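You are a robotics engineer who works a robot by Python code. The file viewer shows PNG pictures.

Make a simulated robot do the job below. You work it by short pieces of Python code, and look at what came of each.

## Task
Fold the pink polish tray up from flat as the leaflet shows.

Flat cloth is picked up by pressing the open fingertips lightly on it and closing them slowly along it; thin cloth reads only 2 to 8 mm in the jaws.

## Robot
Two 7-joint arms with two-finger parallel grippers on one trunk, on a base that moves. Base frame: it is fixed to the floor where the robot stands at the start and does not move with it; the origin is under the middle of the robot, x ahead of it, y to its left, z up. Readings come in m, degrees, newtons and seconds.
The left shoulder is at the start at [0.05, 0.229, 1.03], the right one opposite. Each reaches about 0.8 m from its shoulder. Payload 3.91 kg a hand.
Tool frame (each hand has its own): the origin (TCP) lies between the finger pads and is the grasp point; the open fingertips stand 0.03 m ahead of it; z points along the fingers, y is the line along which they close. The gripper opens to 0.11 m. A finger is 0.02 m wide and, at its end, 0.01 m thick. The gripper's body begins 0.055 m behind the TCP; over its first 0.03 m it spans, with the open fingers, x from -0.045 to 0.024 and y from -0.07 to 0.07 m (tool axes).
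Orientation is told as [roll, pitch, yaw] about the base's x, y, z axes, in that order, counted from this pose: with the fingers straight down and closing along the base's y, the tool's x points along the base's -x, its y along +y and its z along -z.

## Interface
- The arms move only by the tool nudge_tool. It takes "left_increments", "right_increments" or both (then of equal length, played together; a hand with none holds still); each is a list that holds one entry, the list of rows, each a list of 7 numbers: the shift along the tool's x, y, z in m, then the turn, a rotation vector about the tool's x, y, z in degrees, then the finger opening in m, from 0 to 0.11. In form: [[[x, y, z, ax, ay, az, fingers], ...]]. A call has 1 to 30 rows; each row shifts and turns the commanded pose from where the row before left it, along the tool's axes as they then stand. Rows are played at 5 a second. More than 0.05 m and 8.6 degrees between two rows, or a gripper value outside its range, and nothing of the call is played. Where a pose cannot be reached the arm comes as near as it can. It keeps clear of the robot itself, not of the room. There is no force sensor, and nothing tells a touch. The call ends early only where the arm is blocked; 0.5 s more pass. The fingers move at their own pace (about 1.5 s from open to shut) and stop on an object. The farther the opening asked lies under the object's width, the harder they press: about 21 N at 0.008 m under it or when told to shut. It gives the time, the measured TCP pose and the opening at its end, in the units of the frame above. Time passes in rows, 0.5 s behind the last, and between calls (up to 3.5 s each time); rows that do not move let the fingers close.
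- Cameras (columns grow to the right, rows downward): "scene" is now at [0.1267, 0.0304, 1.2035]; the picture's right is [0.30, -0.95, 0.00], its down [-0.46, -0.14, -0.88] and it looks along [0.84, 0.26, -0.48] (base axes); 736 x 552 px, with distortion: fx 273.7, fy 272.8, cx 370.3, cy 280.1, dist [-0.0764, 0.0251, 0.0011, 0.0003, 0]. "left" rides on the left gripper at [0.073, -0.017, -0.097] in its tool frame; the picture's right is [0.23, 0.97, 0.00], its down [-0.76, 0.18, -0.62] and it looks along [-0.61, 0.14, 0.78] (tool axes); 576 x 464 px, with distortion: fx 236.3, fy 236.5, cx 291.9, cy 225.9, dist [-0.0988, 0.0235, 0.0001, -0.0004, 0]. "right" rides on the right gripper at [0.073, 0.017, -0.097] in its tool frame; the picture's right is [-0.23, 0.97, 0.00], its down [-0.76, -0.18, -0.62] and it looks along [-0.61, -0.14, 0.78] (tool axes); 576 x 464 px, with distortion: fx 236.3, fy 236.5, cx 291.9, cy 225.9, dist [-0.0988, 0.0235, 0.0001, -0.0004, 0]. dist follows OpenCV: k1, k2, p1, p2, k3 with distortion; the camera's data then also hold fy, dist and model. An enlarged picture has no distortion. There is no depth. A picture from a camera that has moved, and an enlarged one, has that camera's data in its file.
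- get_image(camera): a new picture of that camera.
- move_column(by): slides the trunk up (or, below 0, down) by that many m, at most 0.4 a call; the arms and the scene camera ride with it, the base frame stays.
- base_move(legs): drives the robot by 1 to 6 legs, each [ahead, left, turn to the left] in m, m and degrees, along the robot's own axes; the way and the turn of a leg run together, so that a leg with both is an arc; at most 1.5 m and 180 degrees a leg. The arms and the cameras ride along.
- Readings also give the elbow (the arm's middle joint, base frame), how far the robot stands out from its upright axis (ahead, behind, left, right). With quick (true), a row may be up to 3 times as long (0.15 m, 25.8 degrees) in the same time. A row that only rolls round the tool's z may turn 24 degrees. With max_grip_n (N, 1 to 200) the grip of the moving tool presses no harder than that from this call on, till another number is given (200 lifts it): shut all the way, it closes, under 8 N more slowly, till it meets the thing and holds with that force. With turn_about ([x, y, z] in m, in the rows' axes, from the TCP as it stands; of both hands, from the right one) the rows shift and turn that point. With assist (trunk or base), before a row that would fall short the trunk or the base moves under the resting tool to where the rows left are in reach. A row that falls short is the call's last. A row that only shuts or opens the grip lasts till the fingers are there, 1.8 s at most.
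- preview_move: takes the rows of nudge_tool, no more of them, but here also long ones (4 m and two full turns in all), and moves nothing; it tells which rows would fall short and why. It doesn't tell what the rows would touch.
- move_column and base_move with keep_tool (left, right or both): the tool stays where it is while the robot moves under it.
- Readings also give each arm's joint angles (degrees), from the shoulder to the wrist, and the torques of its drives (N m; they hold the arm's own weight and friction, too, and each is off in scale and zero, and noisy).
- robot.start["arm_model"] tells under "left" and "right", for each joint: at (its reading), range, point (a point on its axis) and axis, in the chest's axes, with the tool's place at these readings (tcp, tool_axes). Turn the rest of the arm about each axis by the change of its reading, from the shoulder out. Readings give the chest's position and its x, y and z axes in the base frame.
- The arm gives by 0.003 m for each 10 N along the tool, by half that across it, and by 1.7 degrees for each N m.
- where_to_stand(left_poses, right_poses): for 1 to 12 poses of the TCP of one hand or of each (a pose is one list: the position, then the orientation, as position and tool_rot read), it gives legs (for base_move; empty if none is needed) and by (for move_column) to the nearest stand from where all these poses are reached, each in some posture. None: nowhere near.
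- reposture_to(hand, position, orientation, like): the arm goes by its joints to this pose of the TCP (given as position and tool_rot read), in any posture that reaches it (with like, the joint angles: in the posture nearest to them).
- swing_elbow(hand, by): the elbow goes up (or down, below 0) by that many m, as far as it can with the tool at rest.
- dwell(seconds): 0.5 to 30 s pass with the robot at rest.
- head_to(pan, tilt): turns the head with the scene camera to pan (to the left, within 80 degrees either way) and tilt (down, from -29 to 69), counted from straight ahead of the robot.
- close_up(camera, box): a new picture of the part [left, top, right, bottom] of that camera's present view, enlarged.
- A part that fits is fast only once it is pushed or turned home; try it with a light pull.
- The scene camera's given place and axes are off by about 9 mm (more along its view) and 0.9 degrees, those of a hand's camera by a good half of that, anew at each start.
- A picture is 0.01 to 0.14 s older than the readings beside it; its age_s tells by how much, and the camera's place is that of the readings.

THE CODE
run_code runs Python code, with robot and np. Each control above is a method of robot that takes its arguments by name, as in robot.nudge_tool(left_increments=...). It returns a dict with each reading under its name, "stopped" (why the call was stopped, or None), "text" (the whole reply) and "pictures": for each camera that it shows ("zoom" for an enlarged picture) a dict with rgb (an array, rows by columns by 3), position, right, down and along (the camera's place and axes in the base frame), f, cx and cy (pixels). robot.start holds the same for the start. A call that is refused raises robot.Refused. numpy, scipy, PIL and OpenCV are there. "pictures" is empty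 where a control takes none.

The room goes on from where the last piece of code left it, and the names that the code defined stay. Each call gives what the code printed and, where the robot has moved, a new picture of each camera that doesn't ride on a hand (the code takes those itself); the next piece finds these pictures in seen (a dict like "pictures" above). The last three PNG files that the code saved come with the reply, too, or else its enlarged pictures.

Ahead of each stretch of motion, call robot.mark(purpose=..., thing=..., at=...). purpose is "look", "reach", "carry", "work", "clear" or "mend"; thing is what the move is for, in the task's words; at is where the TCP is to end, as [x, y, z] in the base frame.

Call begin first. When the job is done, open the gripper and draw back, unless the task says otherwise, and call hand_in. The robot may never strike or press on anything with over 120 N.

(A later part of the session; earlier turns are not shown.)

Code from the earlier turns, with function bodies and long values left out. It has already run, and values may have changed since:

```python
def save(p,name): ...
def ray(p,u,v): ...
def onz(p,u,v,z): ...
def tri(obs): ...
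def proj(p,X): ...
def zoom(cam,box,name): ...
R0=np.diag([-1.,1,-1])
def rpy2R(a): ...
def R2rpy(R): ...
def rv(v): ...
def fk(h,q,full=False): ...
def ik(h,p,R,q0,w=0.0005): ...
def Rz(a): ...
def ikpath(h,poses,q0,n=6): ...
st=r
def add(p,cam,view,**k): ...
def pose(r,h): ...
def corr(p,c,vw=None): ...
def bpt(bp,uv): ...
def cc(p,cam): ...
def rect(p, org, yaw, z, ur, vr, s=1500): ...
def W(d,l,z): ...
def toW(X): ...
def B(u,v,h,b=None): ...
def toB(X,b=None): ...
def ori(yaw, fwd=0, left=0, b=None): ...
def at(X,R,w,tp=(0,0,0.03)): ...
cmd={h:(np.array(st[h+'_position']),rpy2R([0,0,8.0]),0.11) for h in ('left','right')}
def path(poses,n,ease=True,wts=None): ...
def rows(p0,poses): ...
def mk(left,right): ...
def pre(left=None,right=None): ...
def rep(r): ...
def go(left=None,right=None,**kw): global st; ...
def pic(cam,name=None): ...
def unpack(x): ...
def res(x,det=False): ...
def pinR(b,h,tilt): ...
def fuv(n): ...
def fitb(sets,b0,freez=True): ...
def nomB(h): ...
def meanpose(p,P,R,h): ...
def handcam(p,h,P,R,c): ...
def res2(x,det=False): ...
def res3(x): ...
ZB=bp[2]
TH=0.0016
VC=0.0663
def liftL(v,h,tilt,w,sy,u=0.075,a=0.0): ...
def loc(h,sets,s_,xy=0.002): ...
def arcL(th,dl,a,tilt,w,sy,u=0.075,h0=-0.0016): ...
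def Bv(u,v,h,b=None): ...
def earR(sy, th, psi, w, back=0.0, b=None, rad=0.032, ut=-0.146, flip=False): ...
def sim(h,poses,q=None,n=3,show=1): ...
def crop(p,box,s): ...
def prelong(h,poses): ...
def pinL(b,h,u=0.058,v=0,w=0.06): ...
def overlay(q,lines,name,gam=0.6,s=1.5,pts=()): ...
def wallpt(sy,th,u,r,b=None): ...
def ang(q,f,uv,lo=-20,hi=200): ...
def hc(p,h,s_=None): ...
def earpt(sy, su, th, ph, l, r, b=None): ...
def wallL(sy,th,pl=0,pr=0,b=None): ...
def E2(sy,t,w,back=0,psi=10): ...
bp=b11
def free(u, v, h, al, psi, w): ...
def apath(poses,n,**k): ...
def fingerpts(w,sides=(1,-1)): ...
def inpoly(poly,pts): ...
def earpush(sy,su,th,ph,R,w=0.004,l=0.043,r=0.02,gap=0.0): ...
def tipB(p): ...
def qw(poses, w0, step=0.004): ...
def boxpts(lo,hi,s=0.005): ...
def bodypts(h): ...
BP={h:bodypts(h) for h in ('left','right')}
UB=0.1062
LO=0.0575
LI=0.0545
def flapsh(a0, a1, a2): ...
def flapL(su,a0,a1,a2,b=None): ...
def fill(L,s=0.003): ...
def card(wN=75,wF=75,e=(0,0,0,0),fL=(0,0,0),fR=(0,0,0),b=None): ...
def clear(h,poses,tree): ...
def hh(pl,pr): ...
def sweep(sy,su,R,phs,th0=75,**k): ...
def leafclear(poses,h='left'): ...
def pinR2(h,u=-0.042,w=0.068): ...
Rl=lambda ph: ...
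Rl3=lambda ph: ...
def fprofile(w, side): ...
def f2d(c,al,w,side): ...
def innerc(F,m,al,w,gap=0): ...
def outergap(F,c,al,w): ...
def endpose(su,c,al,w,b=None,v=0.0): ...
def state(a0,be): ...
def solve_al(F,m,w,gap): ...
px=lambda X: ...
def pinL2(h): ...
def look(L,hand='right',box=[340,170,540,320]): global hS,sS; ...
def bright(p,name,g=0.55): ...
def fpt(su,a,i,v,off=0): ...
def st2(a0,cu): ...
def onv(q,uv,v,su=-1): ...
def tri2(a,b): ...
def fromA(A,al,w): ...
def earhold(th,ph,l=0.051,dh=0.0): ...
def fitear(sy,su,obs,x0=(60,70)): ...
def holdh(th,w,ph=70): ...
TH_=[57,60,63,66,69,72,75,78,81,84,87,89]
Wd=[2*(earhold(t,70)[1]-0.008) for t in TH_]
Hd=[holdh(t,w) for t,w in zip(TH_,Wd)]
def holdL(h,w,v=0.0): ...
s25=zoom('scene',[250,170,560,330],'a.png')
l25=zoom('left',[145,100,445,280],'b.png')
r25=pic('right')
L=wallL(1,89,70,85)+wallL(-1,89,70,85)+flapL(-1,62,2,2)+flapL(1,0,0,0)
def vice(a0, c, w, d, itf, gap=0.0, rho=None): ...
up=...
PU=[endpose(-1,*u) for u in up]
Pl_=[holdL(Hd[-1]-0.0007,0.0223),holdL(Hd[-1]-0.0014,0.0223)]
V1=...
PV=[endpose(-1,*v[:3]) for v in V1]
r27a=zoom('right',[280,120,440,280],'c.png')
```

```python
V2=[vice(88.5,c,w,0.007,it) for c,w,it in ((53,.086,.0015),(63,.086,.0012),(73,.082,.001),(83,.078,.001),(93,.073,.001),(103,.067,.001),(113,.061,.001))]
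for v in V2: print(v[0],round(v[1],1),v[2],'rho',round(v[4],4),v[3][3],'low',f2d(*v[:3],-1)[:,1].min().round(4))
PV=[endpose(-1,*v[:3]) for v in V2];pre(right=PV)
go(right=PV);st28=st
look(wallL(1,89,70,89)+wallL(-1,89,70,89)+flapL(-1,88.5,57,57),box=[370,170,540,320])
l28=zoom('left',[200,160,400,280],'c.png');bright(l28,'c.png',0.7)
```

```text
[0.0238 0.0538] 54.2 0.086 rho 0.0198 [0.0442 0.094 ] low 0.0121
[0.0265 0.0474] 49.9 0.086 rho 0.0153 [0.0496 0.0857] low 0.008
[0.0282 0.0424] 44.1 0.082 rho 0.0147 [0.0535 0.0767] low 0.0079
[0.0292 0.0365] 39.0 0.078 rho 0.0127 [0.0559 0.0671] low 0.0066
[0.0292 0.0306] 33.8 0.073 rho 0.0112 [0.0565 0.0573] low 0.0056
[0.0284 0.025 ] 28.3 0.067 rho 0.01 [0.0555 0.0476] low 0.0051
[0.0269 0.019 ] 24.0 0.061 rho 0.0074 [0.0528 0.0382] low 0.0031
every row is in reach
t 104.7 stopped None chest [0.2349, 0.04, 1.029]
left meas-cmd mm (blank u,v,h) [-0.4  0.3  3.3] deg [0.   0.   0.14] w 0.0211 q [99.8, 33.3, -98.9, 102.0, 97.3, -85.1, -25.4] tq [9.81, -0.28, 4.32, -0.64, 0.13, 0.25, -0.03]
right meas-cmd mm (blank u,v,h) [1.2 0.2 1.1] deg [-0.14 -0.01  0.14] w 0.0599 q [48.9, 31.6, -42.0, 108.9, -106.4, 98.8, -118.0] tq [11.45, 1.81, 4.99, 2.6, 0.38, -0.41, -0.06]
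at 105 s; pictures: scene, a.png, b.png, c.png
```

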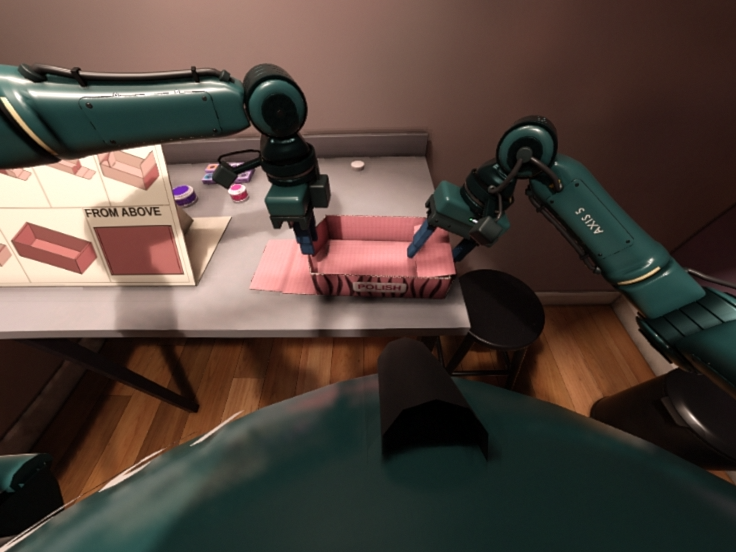

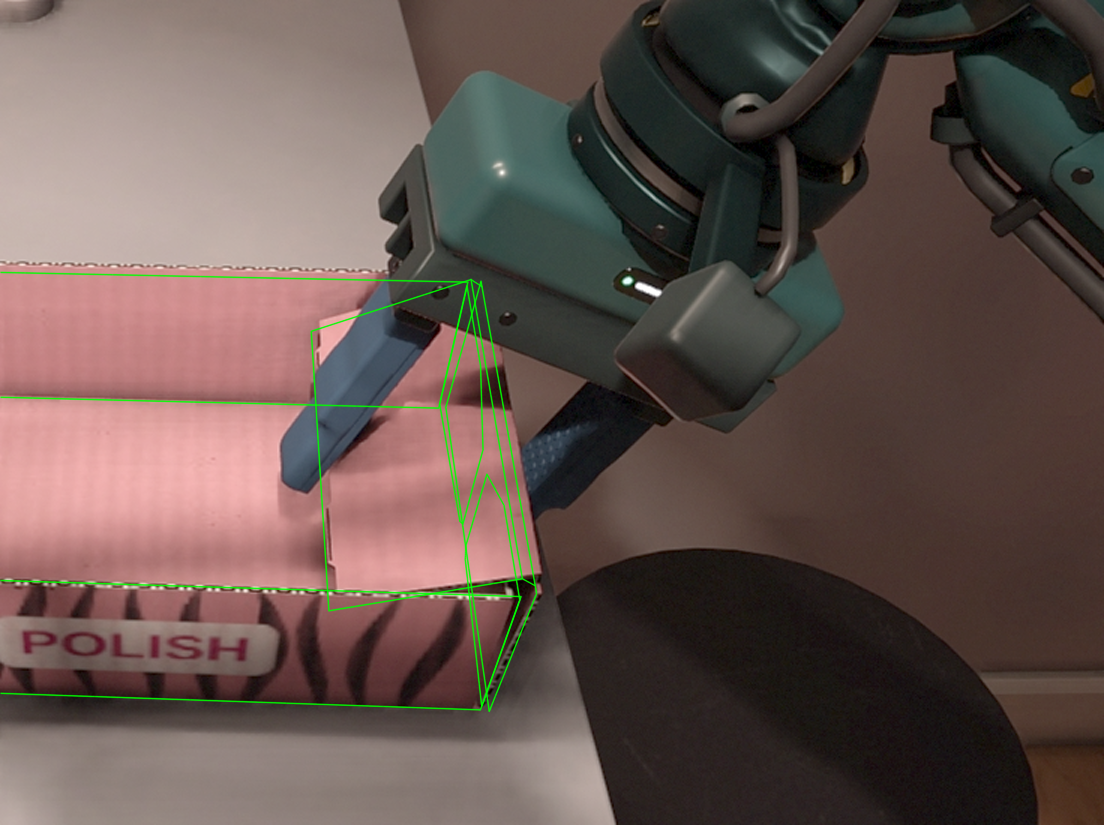

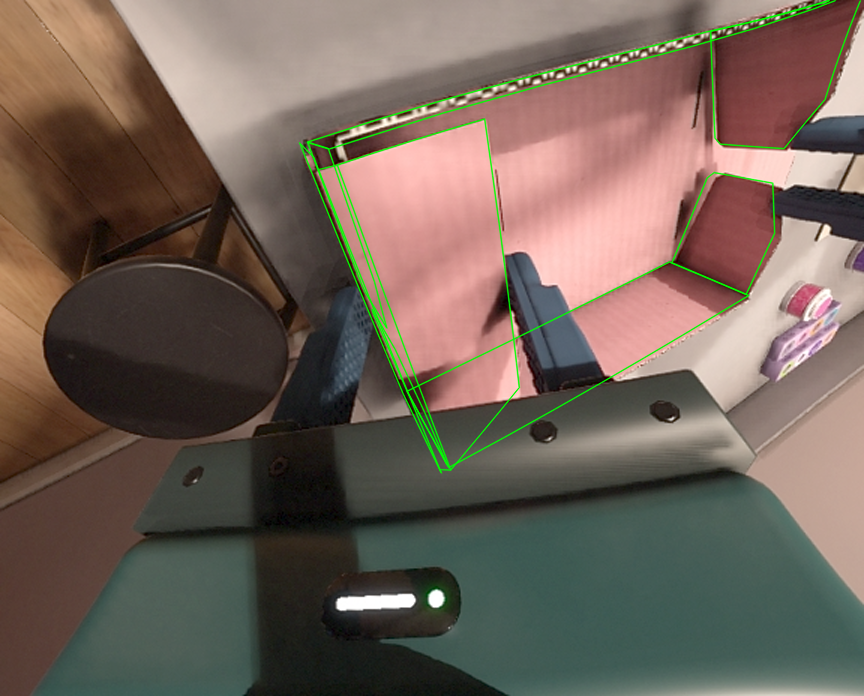

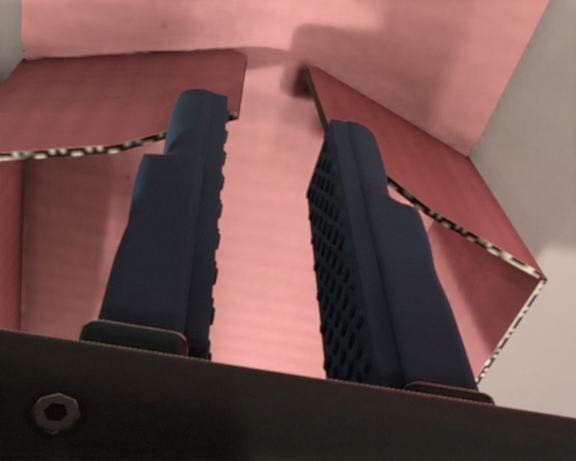

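```python
r28a=zoom('right',[185,60,385,220],'a.png');s28a=zoom('scene',[400,235,470,305],'b.png');bright(r28a,'a.png',0.6);bright(s28a,'b.png',0.7)
s28b=zoom('scene',[240,225,380,305],'c.png')
```

```text
at 105 s; pictures: a.png, b.png, c.png
```

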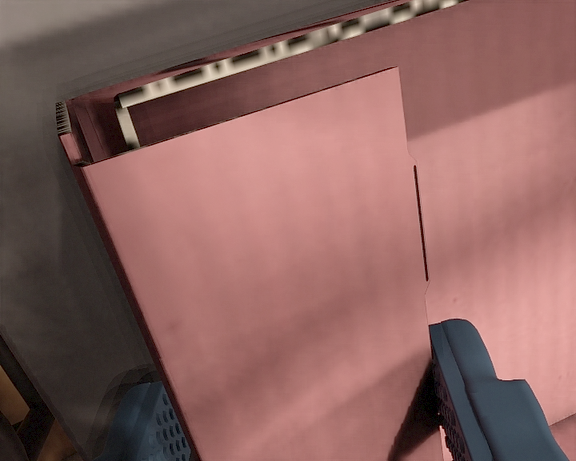

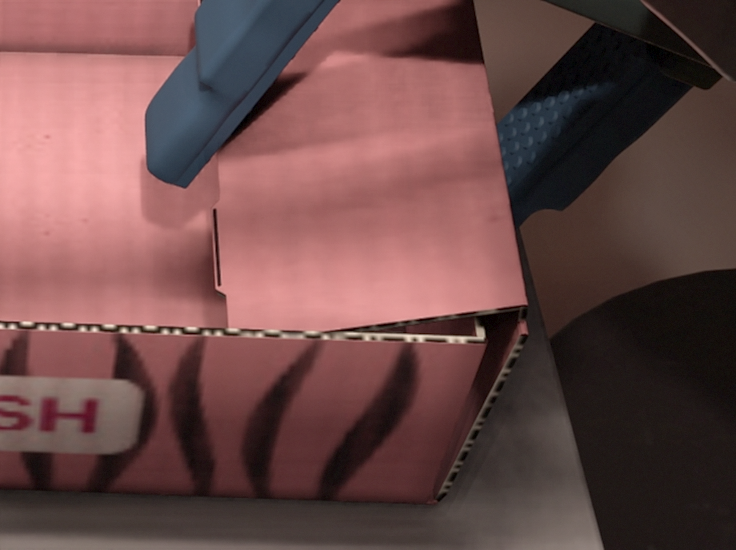

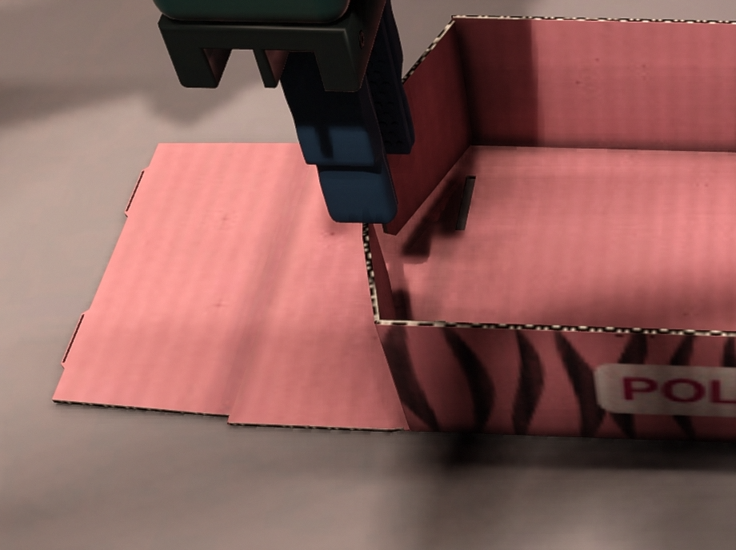

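```python
b=fitb([(s28b,'scene',dict(inNL=(52,400),inFL=(158,143),saFL=(463,229),sbFL=(471,177)))],bp,False);print(toB(b[:3]),b[3]-bp[3])
qr=hc(r28a,'right',st28);qs=cc(s28a,'scene')
print('wall top corner',tri2((119,100),(484,341)));print('outer top',tri2((62,133),(524,337)));print('inner root',tri2((85,166),(524,308)))
print('tab end',tri2((412,157),(222,293)),tri2((428,290),(216,203)))
for nm,uv,v in (('base',(437,500),-.0668),('otop',(524,337),-.0668),('root',(524,308),-.064),('walltop',(484,341),-.0663),('wallbot',(431,501),-.0663)): print(nm,onv(qs,uv,v))
for nm,uv,v in (('tipN',(398,68),-.0608),('root',(85,166),-.064)): print(nm,onv(qr,uv,v))
P,R=meanpose(r28a,*pose(st28,'right'),'right');print('inner pad edge',toB(P+R@[0,.03,.03])+[UB,0,0],'outer',toB(P+R@[0,-.03,.03])+[UB,0,0]);print((toB(P)-toB(cmd['right'][0]))*1000)
print(proj(qs,P+R@[.0098,.031,.03]))
z=zoom('scene',[438,262,468,300],'a.png');bright(z,'a.png',0.5)
z=zoom('right',[190,80,250,135],'b.png');bright(z,'b.png',0.5)
```

```text
blank W [0.1249 0.1326 0.7816] yaw -3.52 rms 1.54
[0.0023 0.0003 0.    ] -0.2880801494355234
wall top corner (np.float64(0.005242516300446337), np.float64(0.056434958164246485), np.float64(-0.06895724095490968), [0.0001, 0.0001])
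outer top (np.float64(-0.002544876180165842), np.float64(0.05607104225843218), np.float64(-0.06742855811038415), [0.0002, 0.0002])
inner root (np.float64(-0.0019120208613965933), np.float64(0.060517173148350256), np.float64(-0.06399537002989415), [0.0001, 0.0001])
tab end (np.float64(0.05165584978440366), np.float64(0.043084876262492244), np.float64(-0.047471574599048605), [0.0002, 0.0002]) (np.float64(0.05167786238227752), np.float64(0.04327027558419383), np.float64(-0.023162410264781642), [0.0003, 0.0003])
base [0.0031 0.001 ]
otop [-0.0026  0.0555]
root [-0.0018  0.0606]
walltop [0.0044 0.0533]
wallbot [ 0.0041 -0.0002]
tipN [0.0513 0.0428]
root [-0.002   0.0601]
inner pad edge [0.0556 0.0002 0.0324] outer [0.0007 0.0004 0.0081]
[1.3478 0.3311 1.3508]
[[184.4419 187.2405]]
at 105 s; pictures: a.png, b.png
```

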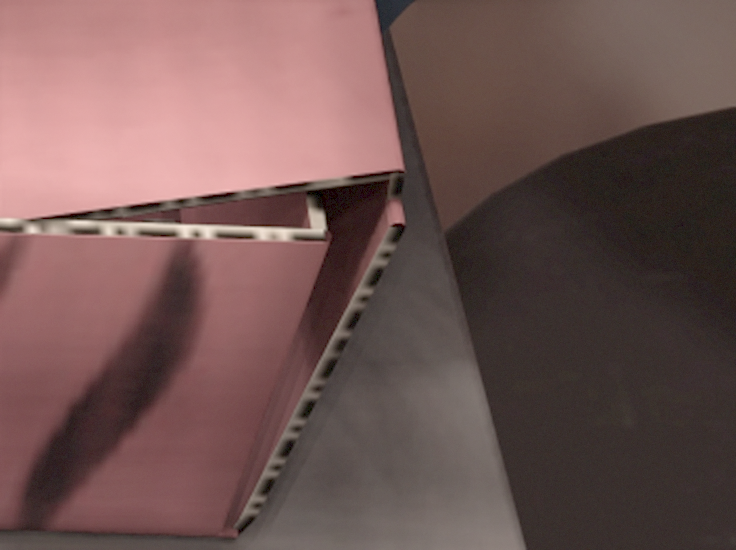

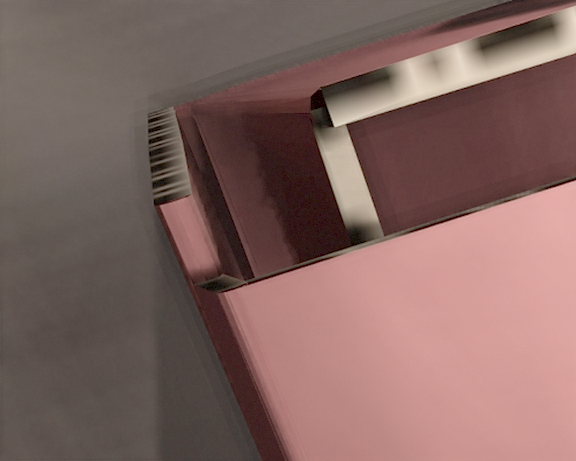

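```python
bp=np.r_[B(0.0025,0,0),bp[3]]
cmd['right']=(cmd['right'][0]+Bv(0.0007,0,0.0002),cmd['right'][1],cmd['right'][2])
def vice2(a0,a1,c,rho,d,itf,gap=0.0):
    F=flapsh(a0,a1,c+90-a0-a1);e=(F[1]-F[0])/LO;n=np.array([e[1],-e[0]]);E=F[3]
    A=F[0]+e*rho-n*(TH/2+gap);D_=E-A;w=np.sqrt(D_@D_-d*d)-itf
    al=np.degrees(np.arctan2(D_[1],D_[0])-np.arctan2(d,w+itf))
    return fromA(A,al,w),al,round(float(w),4),F,rho
V3=[vice2(*x,0.001) for x in ((87,14,117,.0072,.011),(88,20,126,.006,.011),(88.5,28,135,.005,.011),(89,36,143,.004,.011),(89,44,150,.003,.0098))]
for v in V3: print(v[0],round(v[1],1),v[2],v[3][3],'low',f2d(*v[:3],-1)[:,1].min().round(4),f2d(*v[:3],1)[:,1].min().round(4))
PV=[endpose(-1,*v[:3]) for v in V3];print(toB(cmd['right'][0]+cmd['right'][1]@[0,0,.03])+[UB,0,0]);pre(right=PV)
go(right=PV);st29=st
s29=zoom('scene',[395,230,475,305],'a.png');bright(s29,'a.png',0.6)
r29=zoom('right',[190,60,390,240],'b.png');bright(r29,'b.png',0.6)
z=zoom('scene',[438,262,468,300],'c.png');bright(z,'c.png',0.5)
```

```text
[0.0242 0.0163] 21.3 0.0545 [0.0465 0.0368] low 0.0033 0.0262
[0.0223 0.0119] 16.0 0.0486 [0.0436 0.0294] low 0.0028 0.0185
[0.0197 0.0079] 10.2 0.0418 [0.0393 0.0226] low 0.0027 0.0116
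[0.0169 0.0047] 4.9 0.0356 [0.0347 0.0173] low 0.0025 0.0062
[0.0141 0.0028] 2.2 0.0299 [0.0297 0.0131] low 0.0019 0.0033
[0.0251 0.     0.0192]
every row is in reach
t 106.4 stopped None chest [0.235, 0.0398, 1.0294]
left meas-cmd mm (blank u,v,h) [-0.8  0.1  3.2] deg [0.09 0.11 0.14] w 0.0211 q [99.7, 33.4, -99.0, 102.1, 97.2, -85.0, -25.4] tq [11.02, -0.59, 4.9, -0.33, 0.28, 0.32, -0.05]
right meas-cmd mm (blank u,v,h) [-2.3  2.5 -1.8] deg [-0.68  0.04 -0.16] w 0.0317 q [66.4, 29.3, -65.7, 103.9, -107.0, 104.8, -108.7] tq [14.27, -1.45, 6.49, 1.69, 0.37, -0.88, -0.03]
at 106 s; pictures: scene, a.png, b.png, c.png
```

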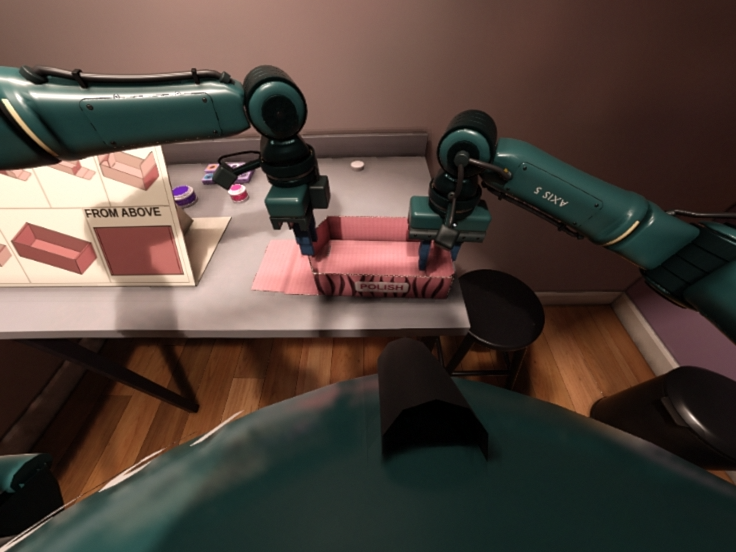

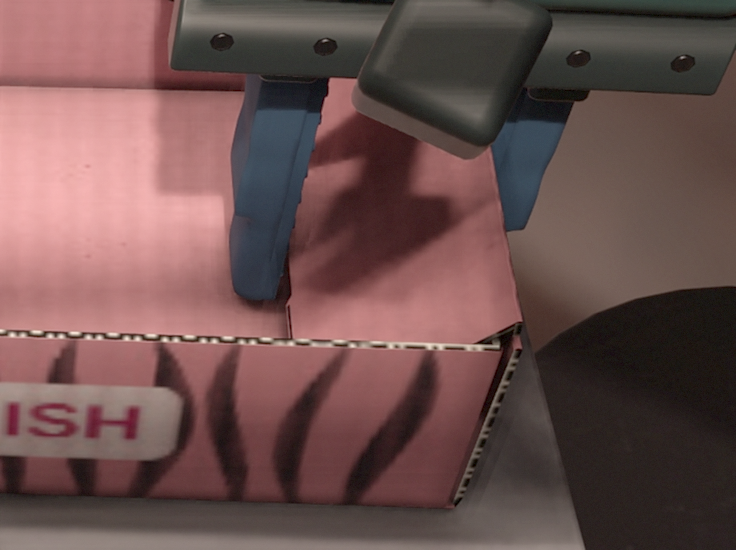

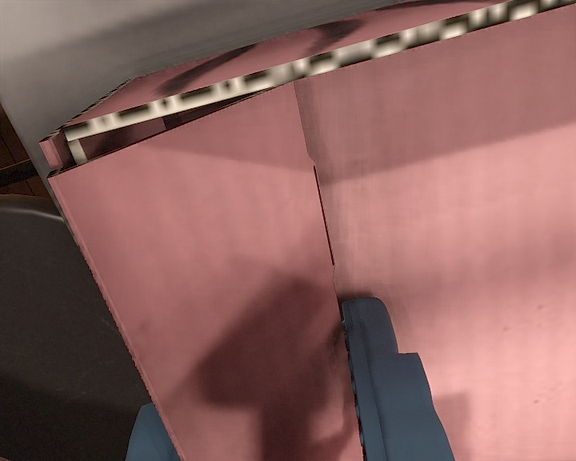

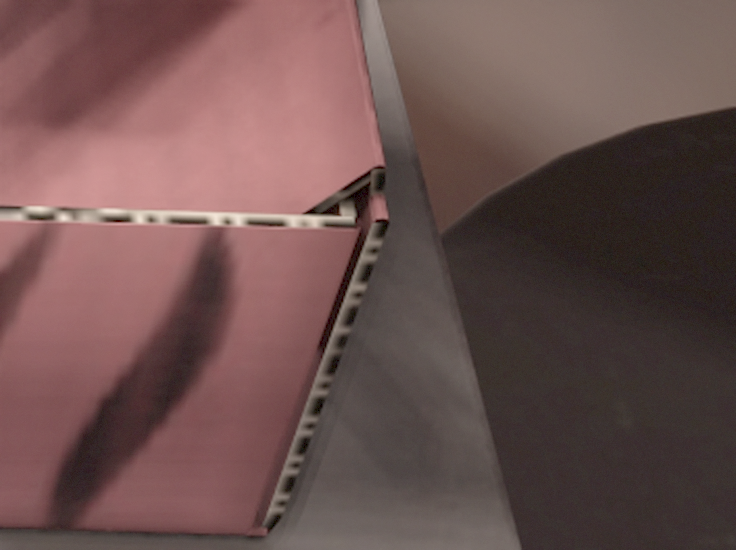

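```python
qr=hc(r29,'right',st29);qs=cc(s29,'scene');qz=cc(z,'scene')
print('wall top corner',tri2((66,131),(500,346)));print('outer top',tri2((40,143),(521,349)));print('inner root',tri2((52,177),(520,323)))
print('tab end',tri2((333,268),(289,303)))
for nm,uv,v in (('base',(265,532),-.0668),('otop',(387,222),-.0668),('root',(383,168),-.064),('walltop',(356,222),-.0675)): print(nm,onv(qz,uv,v))
for nm,uv,v in (('tipN',(294,81),-.0608),('root',(52,177),-.064)): print(nm,onv(qr,uv,v))
P,R=meanpose(r29,*pose(st29,'right'),'right');print('inner pad edge',toB(P+R@[0,.0158,.03])+[UB,0,0],'outer',toB(P+R@[0,-.0158,.03])+[UB,0,0]);print((toB(P)-toB(cmd['right'][0]))*1000)
print(proj(qs,P+R@[.0098,.0168,.03]))
s29b=zoom('scene',[240,225,380,305],'a.png')
```

```text
wall top corner (np.float64(-0.0019244990361738379), np.float64(0.05590936540483871), np.float64(-0.06585005266458475), [0.0011, 0.0011])
outer top (np.float64(-0.0065558872963000225), np.float64(0.0540422121139279), np.float64(-0.06506530842679475), [0.0012, 0.0012])
inner root (np.float64(-0.005718790196665144), np.float64(0.05790445334282546), np.float64(-0.061551509493175026), [0.0014, 0.0014])
tab end (np.float64(0.02958913419355784), np.float64(0.016471287655880684), np.float64(-0.022967931428187892), [0.0016, 0.0016])
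base [-0.0028  0.0011]
otop [-0.004   0.0571]
root [-0.0028  0.0623]
walltop [-0.0007  0.0578]
tipN [0.0277 0.0254]
root [0.0013 0.0711]
inner pad edge [0.0278 0.0018 0.0023] outer [-0.0038  0.0017  0.0014]
[-1.7005  1.7878 -0.8918]
[[285.6765 296.9995]]
at 106 s; pictures: a.png
```

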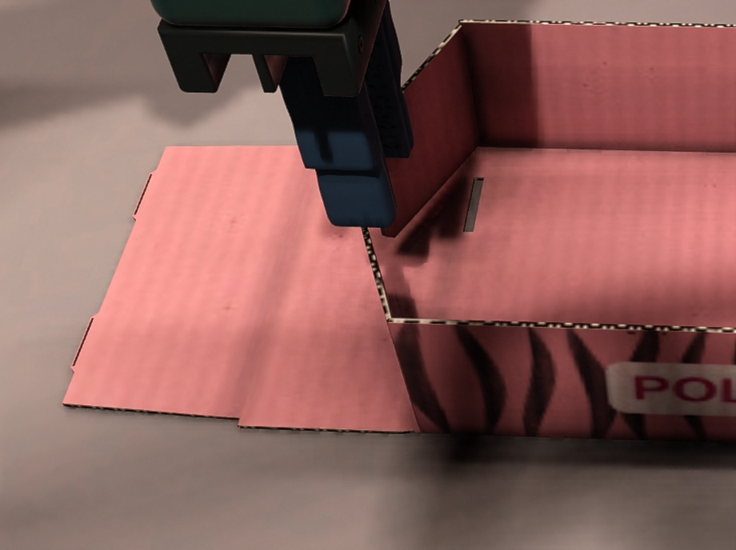

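```python
b=fitb([(s29b,'scene',dict(inNL=(63,404),inFL=(166,146),saFL=(468,231),sbFL=(480,179)))],bp,False);print(toB(b[:3]),b[3]-bp[3])
bp=np.r_[B(-0.003,0,0),bp[3]]
def pinch(w,wc,h,al=0,su=-1): return endpose(su,np.array([-0.0008+w/2,h]),al,wc)
PV=[pinch(0.029,0.0299,0.0032,1.5),pinch(0.025,0.026,0.0032,1),pinch(0.021,0.022,0.0032,0.5),pinch(0.0175,0.018,0.0032),pinch(0.015,0.014,0.0032)]
print(toB(cmd['right'][0]+cmd['right'][1]@[0,0,.03])+[UB,0,0])
go(right=PV);st30=st
def look2():
    global sA,rA,zA
    sA=zoom('scene',[395,230,475,305],'a.png');bright(sA,'a.png',0.6)
    rA=zoom('right',[190,60,390,240],'b.png');bright(rA,'b.png',0.6)
    zA=zoom('scene',[438,262,468,300],'c.png');bright(zA,'c.png',0.5)
look2()
```

```text
blank W [0.1247 0.1291 0.7816] yaw -3.29 rms 0.86
[-0.0037  0.0003  0.    ] -0.052468637445834965
[0.0171 0.     0.0028]
t 107.8 stopped None chest [0.2355, 0.0405, 1.0303]
left meas-cmd mm (blank u,v,h) [-0.6 -0.   3. ] deg [0.09 0.11 0.14] w 0.0211 q [99.7, 33.4, -99.0, 102.1, 97.2, -85.0, -25.4] tq [10.54, -0.84, 4.73, -0.71, 0.18, 0.2, -0.04]
right meas-cmd mm (blank u,v,h) [0.4 1.  0.8] deg [-0.02  0.2  -0.06] w 0.015 q [72.3, 31.6, -72.8, 104.2, -102.8, 101.1, -107.5] tq [14.33, 0.02, 6.28, 0.58, 0.11, -0.05, 0.0]
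at 108 s; pictures: scene, a.png, b.png, c.png
```

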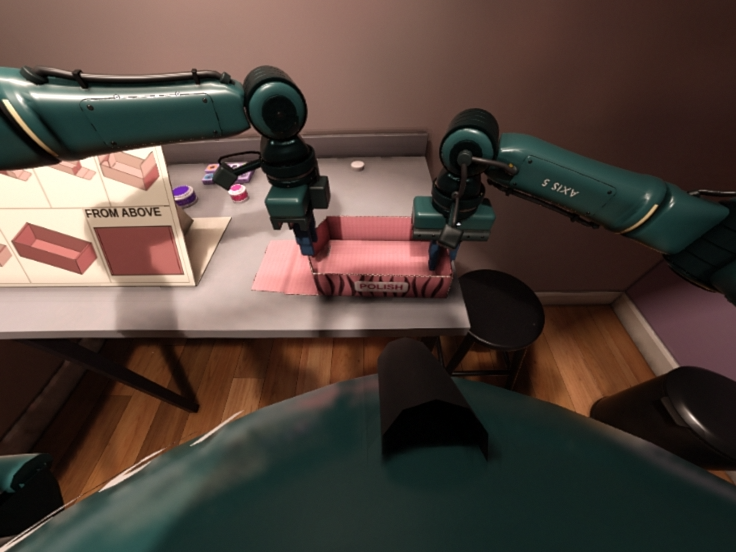

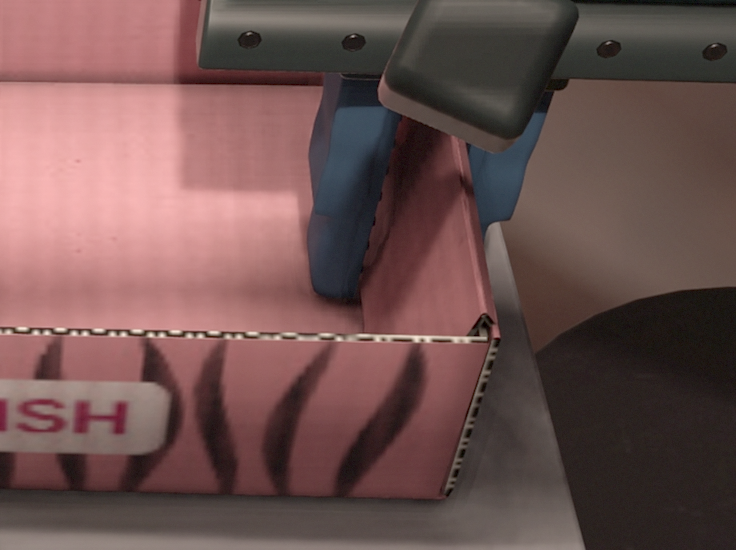

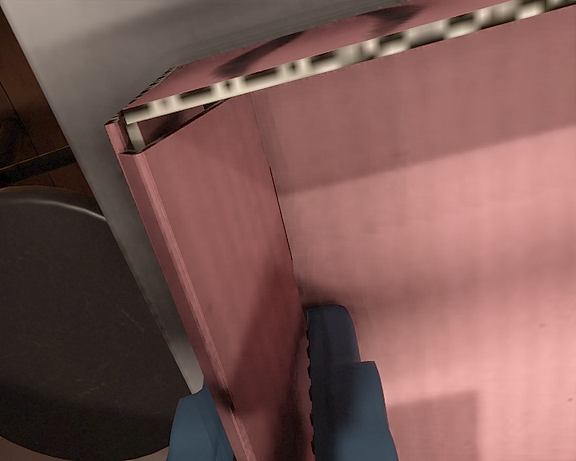

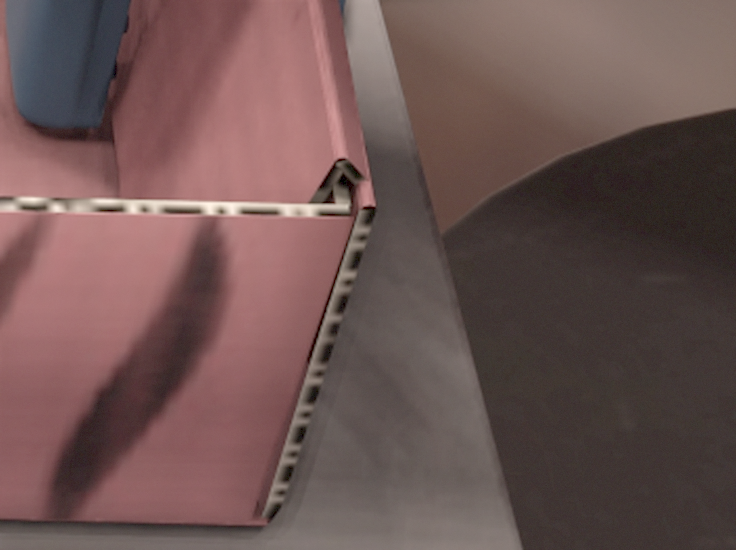

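```python
PV=[pinch(0.011,0.010,0.0025),pinch(0.008,0.005,0.0015),pinch(0.006,0.0,0.0008),pinch(0.006,0.0,0.0008),pinch(0.006,0.0,0.0008)]
go(right=PV);st31=st
look2()
```

```text
t 109.3 stopped None chest [0.2355, 0.0405, 1.0303]
left meas-cmd mm (blank u,v,h) [-0.7 -0.   3.2] deg [-0.01  0.1   0.14] w 0.021 q [99.7, 33.4, -99.0, 102.1, 97.2, -85.0, -25.4] tq [10.42, -0.55, 4.51, -0.67, 0.18, 0.15, -0.04]
right meas-cmd mm (blank u,v,h) [ 1.   0.6 -0.3] deg [ 0.09  0.11 -0.17] w 0.0072 q [71.9, 32.4, -72.7, 104.6, -102.9, 100.6, -107.9] tq [12.94, 1.02, 6.22, 0.82, 0.08, 0.0, -0.03]
at 110 s; pictures: scene, a.png, b.png, c.png
```

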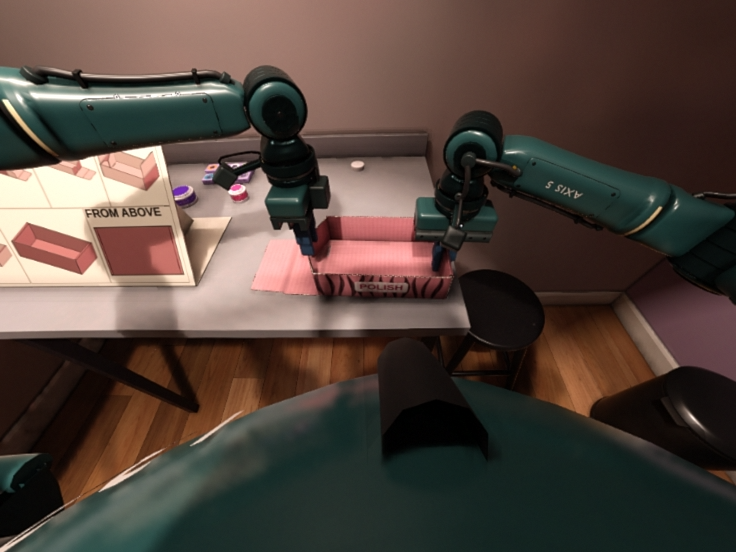

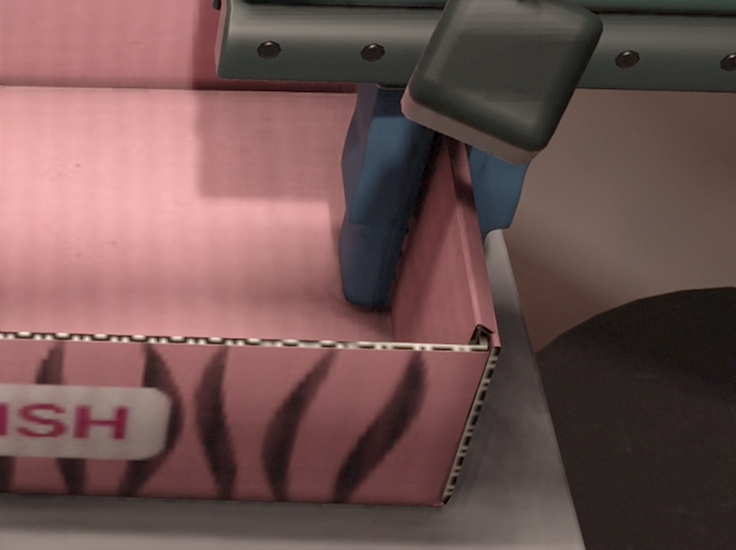

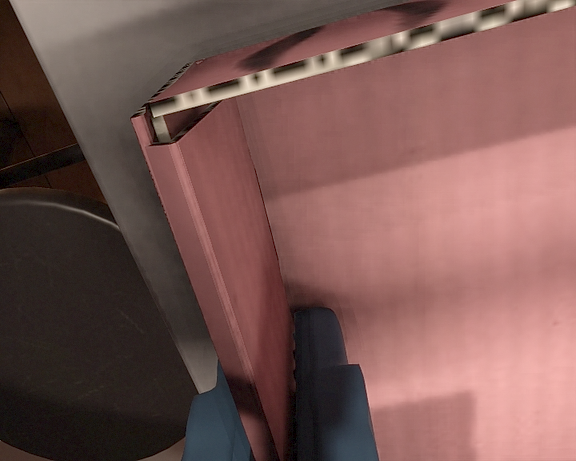

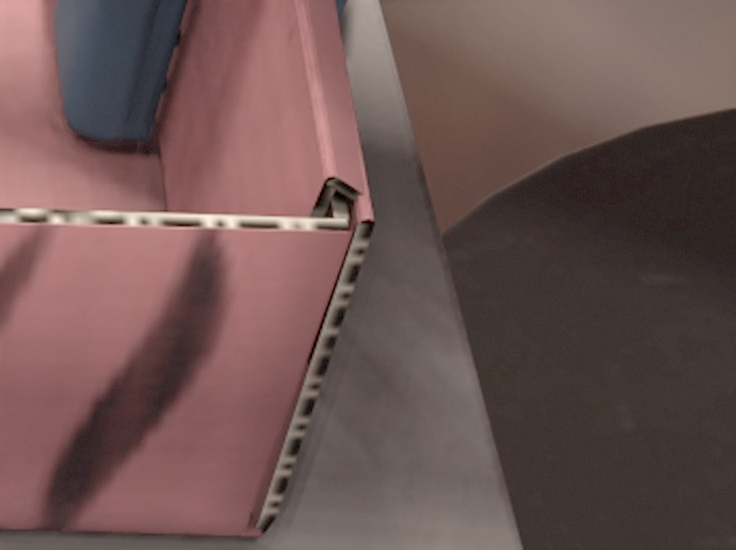

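```python
rB=zoom('right',[235,85,315,185],'a.png');bright(rB,'a.png',0.5)
rC=zoom('right',[225,72,285,125],'b.png');bright(rC,'b.png',0.5)
P,R=meanpose(rB,*pose(st31,'right'),'right');print('inner pad edge',toB(P+R@[0,.0036,.03])+[UB,0,0],'outer',toB(P+R@[0,-.0036,.03])+[UB,0,0])
sl=[[B(-u,v,0) for u,v in ((.1035,-.0212),(.1035,-.0489),(.0998,-.0489),(.0998,-.0212),(.1035,-.0212))],[B(-UB,-VC,0),B(-UB,VC,0)],[B(-UB,-.0655,0),B(0,-.0655,0)]]
overlay(hc(rB,'right',st31),sl,'c.png',gam=0.5)
```

```text
inner pad edge [0.0073 0.0012 0.0008] outer [0.0001 0.0012 0.0008]
at 110 s; pictures: a.png, b.png, c.png
```

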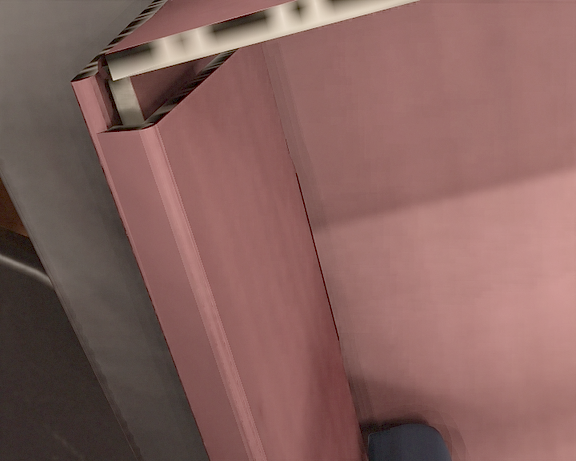

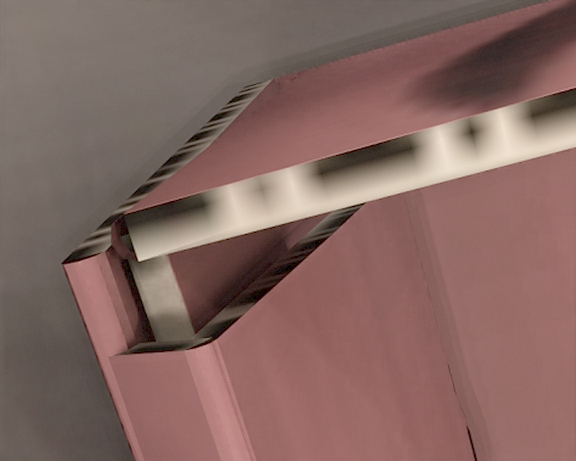

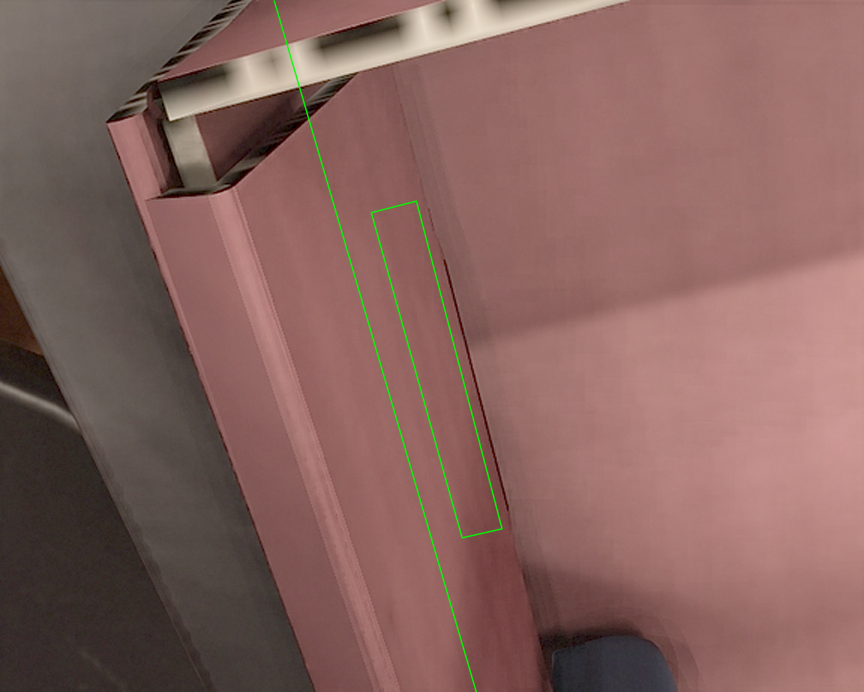

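```python
qb=hc(rB,'right',st31);qc=hc(rC,'right',st31);qz=cc(zA,'scene');qs=cc(sA,'scene')
def onh(q,uv,h,su=-1):
    X=toB(onz(q,*uv,ZB+h));return np.array([UB-su*X[0],X[1]])
print('from right cam, on plane h:')
for nm,uv,h in (('outer top out',(63,263),.0565),('strip start',(112,354),.057),('strip end',(190,349),.0595),('inner top',(215,340),.0585),('ear out',(135,270),.054),('ear in',(172,258),.054),('wall end',(128,213),.056),('outer bottom out',(246,84),-.001),('outer bottom in',(272,80),0),('panel bottom',(410,200),.002),('panel bottom2',(470,445),.002)): print(nm,onh(qc,uv,h))
for uv in ((290,150),(320,270),(345,360),(362,440)): print('edge',onh(qb,uv,.002))
print('scene')
for nm,uv,v in (('base out',(266,533),-.0668),('otop',(372,221),-.0668),('strip start',(361,192),-.064),('peak',(333,178),-.064),('inner top',(325,185),-.064),('walltop',(347,218),-.0655),('wallbot',(258,535),-.067)): print(nm,onv(qz,uv,v))
for v in (-0.01,-0.015,-0.02): print('edge',onv(qz,(160,150),v),onv(qz,(165,205),v-0.015))
print('finger',onv(qz,(150,139),-0.0088))
```

```text
from right cam, on plane h:
outer top out [ 0.0008 -0.0662]
strip start [ 0.0015 -0.063 ]
strip end [ 0.005  -0.0629]
inner top [ 0.0057 -0.0628]
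ear out [ 0.0026 -0.065 ]
ear in [ 0.0041 -0.0651]
wall end [ 0.0036 -0.0671]
outer bottom out [-0.0006 -0.066 ]
outer bottom in [ 0.0012 -0.0659]
panel bottom [ 0.0077 -0.0582]
panel bottom2 [ 0.0075 -0.0436]
edge [ 0.0076 -0.0472]
edge [ 0.0075 -0.0329]
edge [ 0.0078 -0.0206]
edge [ 0.0073 -0.0086]
scene
base out [0.0003 0.0011]
otop [0.0008 0.0574]
strip start [0.0018 0.0586]
peak [0.0051 0.0607]
inner top [0.0056 0.0595]
walltop [0.0029 0.0561]
wallbot [0.0012 0.001 ]
edge [0.0064 0.0007] [0.0087 0.0083]
edge [0.0079 0.0066] [0.0103 0.0144]
edge [0.0095 0.0125] [0.0118 0.0204]
finger [0.0076 0.0013]
at 110 s; pictures: none, as the robot has not moved
```

```python
PV=[pinch(0.013,0.013,0.0015)]*3
go(right=PV);st32=st
look2()
```

```text
t 110.9 stopped None chest [0.2354, 0.0406, 1.0303]
left meas-cmd mm (blank u,v,h) [-0.7 -0.   3.4] deg [-0.01  0.1   0.14] w 0.021 q [99.7, 33.4, -99.0, 102.1, 97.2, -85.0, -25.4] tq [10.35, -0.43, 4.46, -0.66, 0.16, 0.19, -0.06]
right meas-cmd mm (blank u,v,h) [1.1 1.4 0.8] deg [-0.21  0.08 -0.06] w 0.0134 q [72.2, 31.5, -72.9, 104.2, -102.9, 100.9, -107.5] tq [13.2, 1.28, 6.52, 0.86, 0.03, 0.12, -0.04]
at 111 s; pictures: scene, a.png, b.png, c.png
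```

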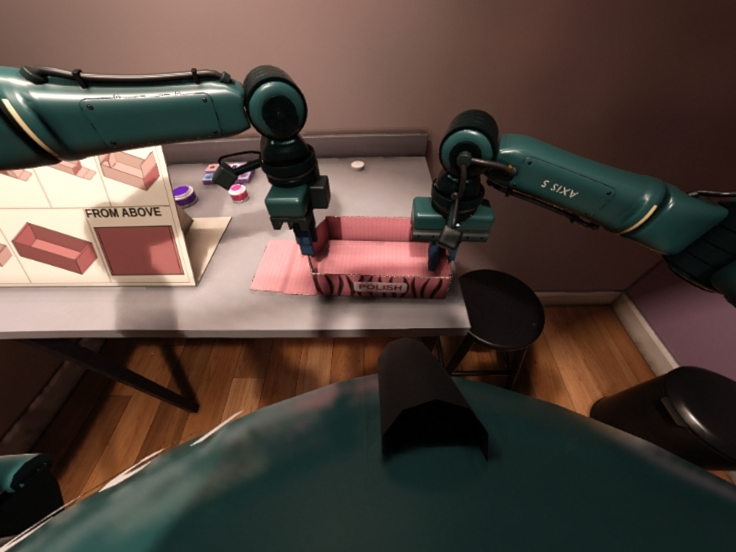

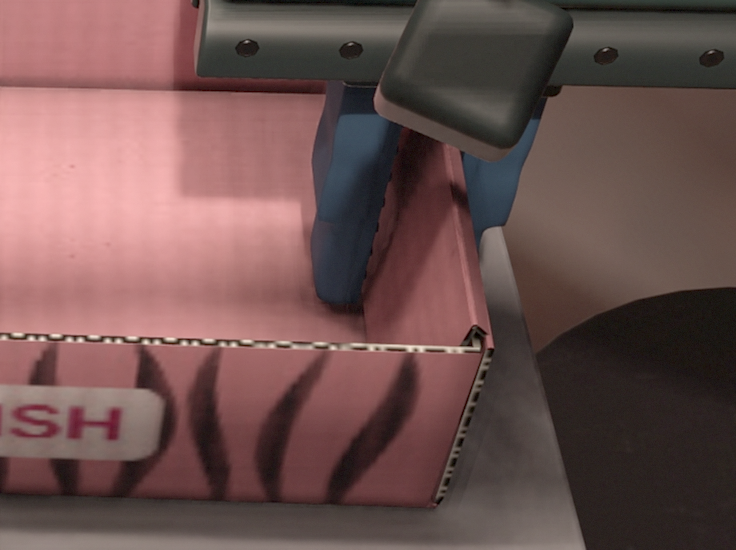

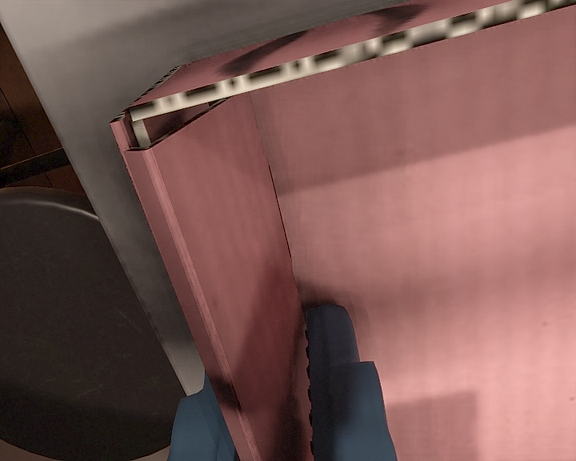

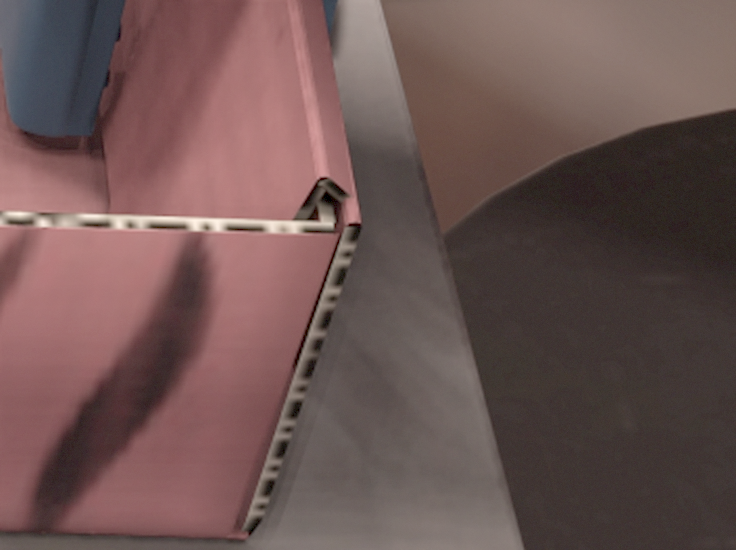

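```python
qz=cc(zA,'scene');print(onv(qz,(251,536),-.0668),onv(qz,(359,225),-.0668),onv(qz,(326,178),-.064))
bp=np.r_[B(0.002,0,0),bp[3]]
def pinchT(sin_,w,wc,fwd,al,h=0.0012,v=0.0,su=-1):
    # inner pad tip at s=sin_, lowest fingertip corner at h, hand tilted fwd about its closing axis
    R=ori(0,fwd,-su*al);X=B(su*(UB-sin_),v+0.004*np.sin(np.radians(fwd))*0,h+0.01*np.sin(np.radians(abs(fwd))))
    return at(X,R,wc,(0,-su*w/2,0.03))
gR=pinchT(0.0052,0.0077,0.007,25,-2.5)
def wristpts():
    a=np.linspace(0,2*np.pi,24);return np.array([(r*np.cos(t),r*np.sin(t),z) for z,r in [(z,.045) for z in np.arange(-.11,-.15,-.01)]+[(z,.052) for z in np.arange(-.15,-.245,-.01)] for t in a])
for h in BP: BP[h]=np.r_[bodypts(h)[bodypts(h)[:,2]>-0.131],wristpts()]
for yaw in (-90,-70,-110,-135):
  for tl in (0,8,15):
    for fw in (0,-6):
      pL=at(B(-UB+0.004,0.047,0.061),ori(yaw,fw,-tl),0.004)
      q,e,ea=ik('left',Rz(8).T@(pL[0]-np.array(st['chest position'])),Rz(8).T@pL[1],np.array(st['left_joint angles']))
      print(yaw,tl,fw,hh(pL,gR),round(e,4),q.round(0))
print(clear('right',[gR],card(89,89,(70,89,70,89),fR=(90,58,120))))
```

```text
[0.002  0.0006] [0.0021 0.0567] [0.0059 0.0607]
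-90 0 0 0 0.0 [ 98.  -9. -96.  59. 100. -88. -25.]
-90 0 -6 5 0.0 [ 96. -12. -95.  50. 104. -92. -31.]
-90 8 0 1 0.0 [ 96.  -3. -94.  66. 101. -82. -25.]
-90 8 -6 4 0.0 [ 95.  -6. -92.  58. 105. -86. -29.]
-90 15 0 1 0.0 [ 95.   2. -92.  71. 101. -76. -25.]
-90 15 -6 4 0.0 [ 93.  -0. -91.  64. 106. -81. -29.]
-70 0 0 1 0.0 [ 98.  -9. -97.  59. 101. -88.  -5.]
-70 0 -6 3 0.0 [ 97. -12. -96.  50. 105. -92. -11.]
-70 8 0 0 0.0 [ 97.  -3. -95.  66. 102. -81.  -5.]
-70 8 -6 3 0.0 [ 96.  -6. -93.  58. 106. -86. -10.]
-70 15 0 1 0.0 [ 95.   2. -93.  71. 102. -76.  -5.]
-70 15 -6 3 0.0 [ 94.  -0. -92.  64. 107. -80.  -9.]
-110 0 0 1 0.0 [ 98.  -9. -95.  59. 100. -88. -45.]
-110 0 -6 3 0.0 [ 96. -12. -94.  50. 103. -93. -51.]
-110 8 0 1 0.0 [ 96.  -3. -93.  66. 100. -82. -45.]
-110 8 -6 3 0.0 [ 95.  -6. -92.  58. 104. -87. -49.]
-110 15 0 1 0.0 [ 94.   2. -91.  71. 100. -77. -45.]
-110 15 -6 2 0.0 [ 93.  -0. -90.  64. 105. -81. -49.]
-135 0 0 2 0.0 [ 97.  -9. -95.  59.  99. -89. -70.]
-135 0 -6 9 0.0 [ 96. -12. -93.  50. 102. -93. -76.]
-135 8 0 4 0.0 [ 95.  -3. -92.  66.  99. -83. -69.]
-135 8 -6 11 0.0 [ 94.  -6. -91.  58. 103. -87. -74.]
-135 15 0 5 0.0 [ 93.   2. -90.  71. 100. -77. -70.]
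-135 15 -6 11 0.0 [ 92.  -0. -89.  64. 104. -82. -74.]
[(0, 14)]
at 111 s; pictures: none, as the robot has not moved
```

```python
tr=card(89,89,(70,89,70,89),fR=(90,58,120))
def ori2(az,tilt,roll):
    # fingers point right, azimuth az (positive: from the far side), tilt from vertical, roll about own axis
    return Rz(bp[3])@Rz(-az)@rv([-tilt,0,0])@Rz(roll)@R0
out=[]
for fwd in (25,):
  gR=pinchT(0.0052,0.0077,0.007,fwd,-2.5)
  for az in (0,15,30):
    for tl in (30,45,60,72):
      for roll in (0,-45,-90,-135,-180):
        R=ori2(az,tl,roll);pL=at(B(-UB+0.002,0.045,0.061),R,0.004)
        X=pL[0]+fingerpts(0.004)@R.T;dz=ZB+0.060-X[:,2].min();pL=(pL[0]+[0,0,dz],R,0.004)
        q,e,ea=ik('left',Rz(8).T@(pL[0]-np.array(st['chest position'])),Rz(8).T@pL[1],np.array(st['left_joint angles']))
        if e<0.001 and ea<0.5: out.append((hh(pL,gR),clear('left',[pL],tr)[0][1],fwd,az,tl,roll,q.round(0)))
out.sort(key=lambda x:-min(x[0],x[1]+10))
for o in out[:22]: print(*o)
```

```text
40 30 25 30 45 -135 [  79.    4.  -74.   56.  115.  -84. -119.]
35 53 25 30 30 -135 [  86.    2.  -81.   59.  109.  -84. -111.]
35 27 25 30 45 0 [ 85.   5. -86.  56. 128. -78.  13.]
35 27 25 30 45 -180 [  78.    4.  -71.   56.  113.  -85. -163.]
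33 26 25 30 45 -90 [ 81.   5. -77.  56. 118. -82. -75.]
31 51 25 30 30 -180 [  85.    2.  -79.   59.  107.  -85. -156.]
31 43 25 30 45 -45 [ 83.   5. -81.  56. 123. -80. -30.]
30 38 25 15 45 -135 [  78.   12.  -75.   72.  111.  -70. -100.]
30 26 25 15 45 -180 [  76.   12.  -73.   72.  108.  -71. -145.]
37 20 25 15 60 -135 [  69.   14.  -67.   71.  117.  -67. -109.]
28 25 25 15 60 -45 [ 74.  16. -77.  71. 126. -62. -23.]
37 18 25 30 60 -45 [ 76.   5. -75.  51. 130. -82. -38.]
23 59 25 15 30 -135 [ 86.   7. -82.  71. 106. -75. -92.]
22 50 25 15 30 -180 [  85.    7.  -81.   71.  104.  -76. -137.]
32 11 25 15 72 -45 [ 67.  16. -71.  69. 133. -63. -32.]
37 11 25 30 60 -90 [ 74.   5. -70.  51. 125. -84. -82.]
38 10 25 30 60 0 [ 78.   6. -80.  51. 135. -80.   5.]
38 10 25 30 60 -180 [  71.    4.  -63.   51.  119.  -86. -171.]
19 26 25 15 45 0 [ 87.  13. -89.  72. 125. -62.  30.]
40 8 25 15 72 -135 [  61.   14.  -60.   69.  122.  -68. -118.]
18 69 25 30 30 -45 [ 89.   2. -86.  59. 115. -81. -23.]
42 7 25 30 60 -135 [  73.    4.  -66.   51.  122.  -85. -126.]
at 111 s; pictures: none, as the robot has not moved
```

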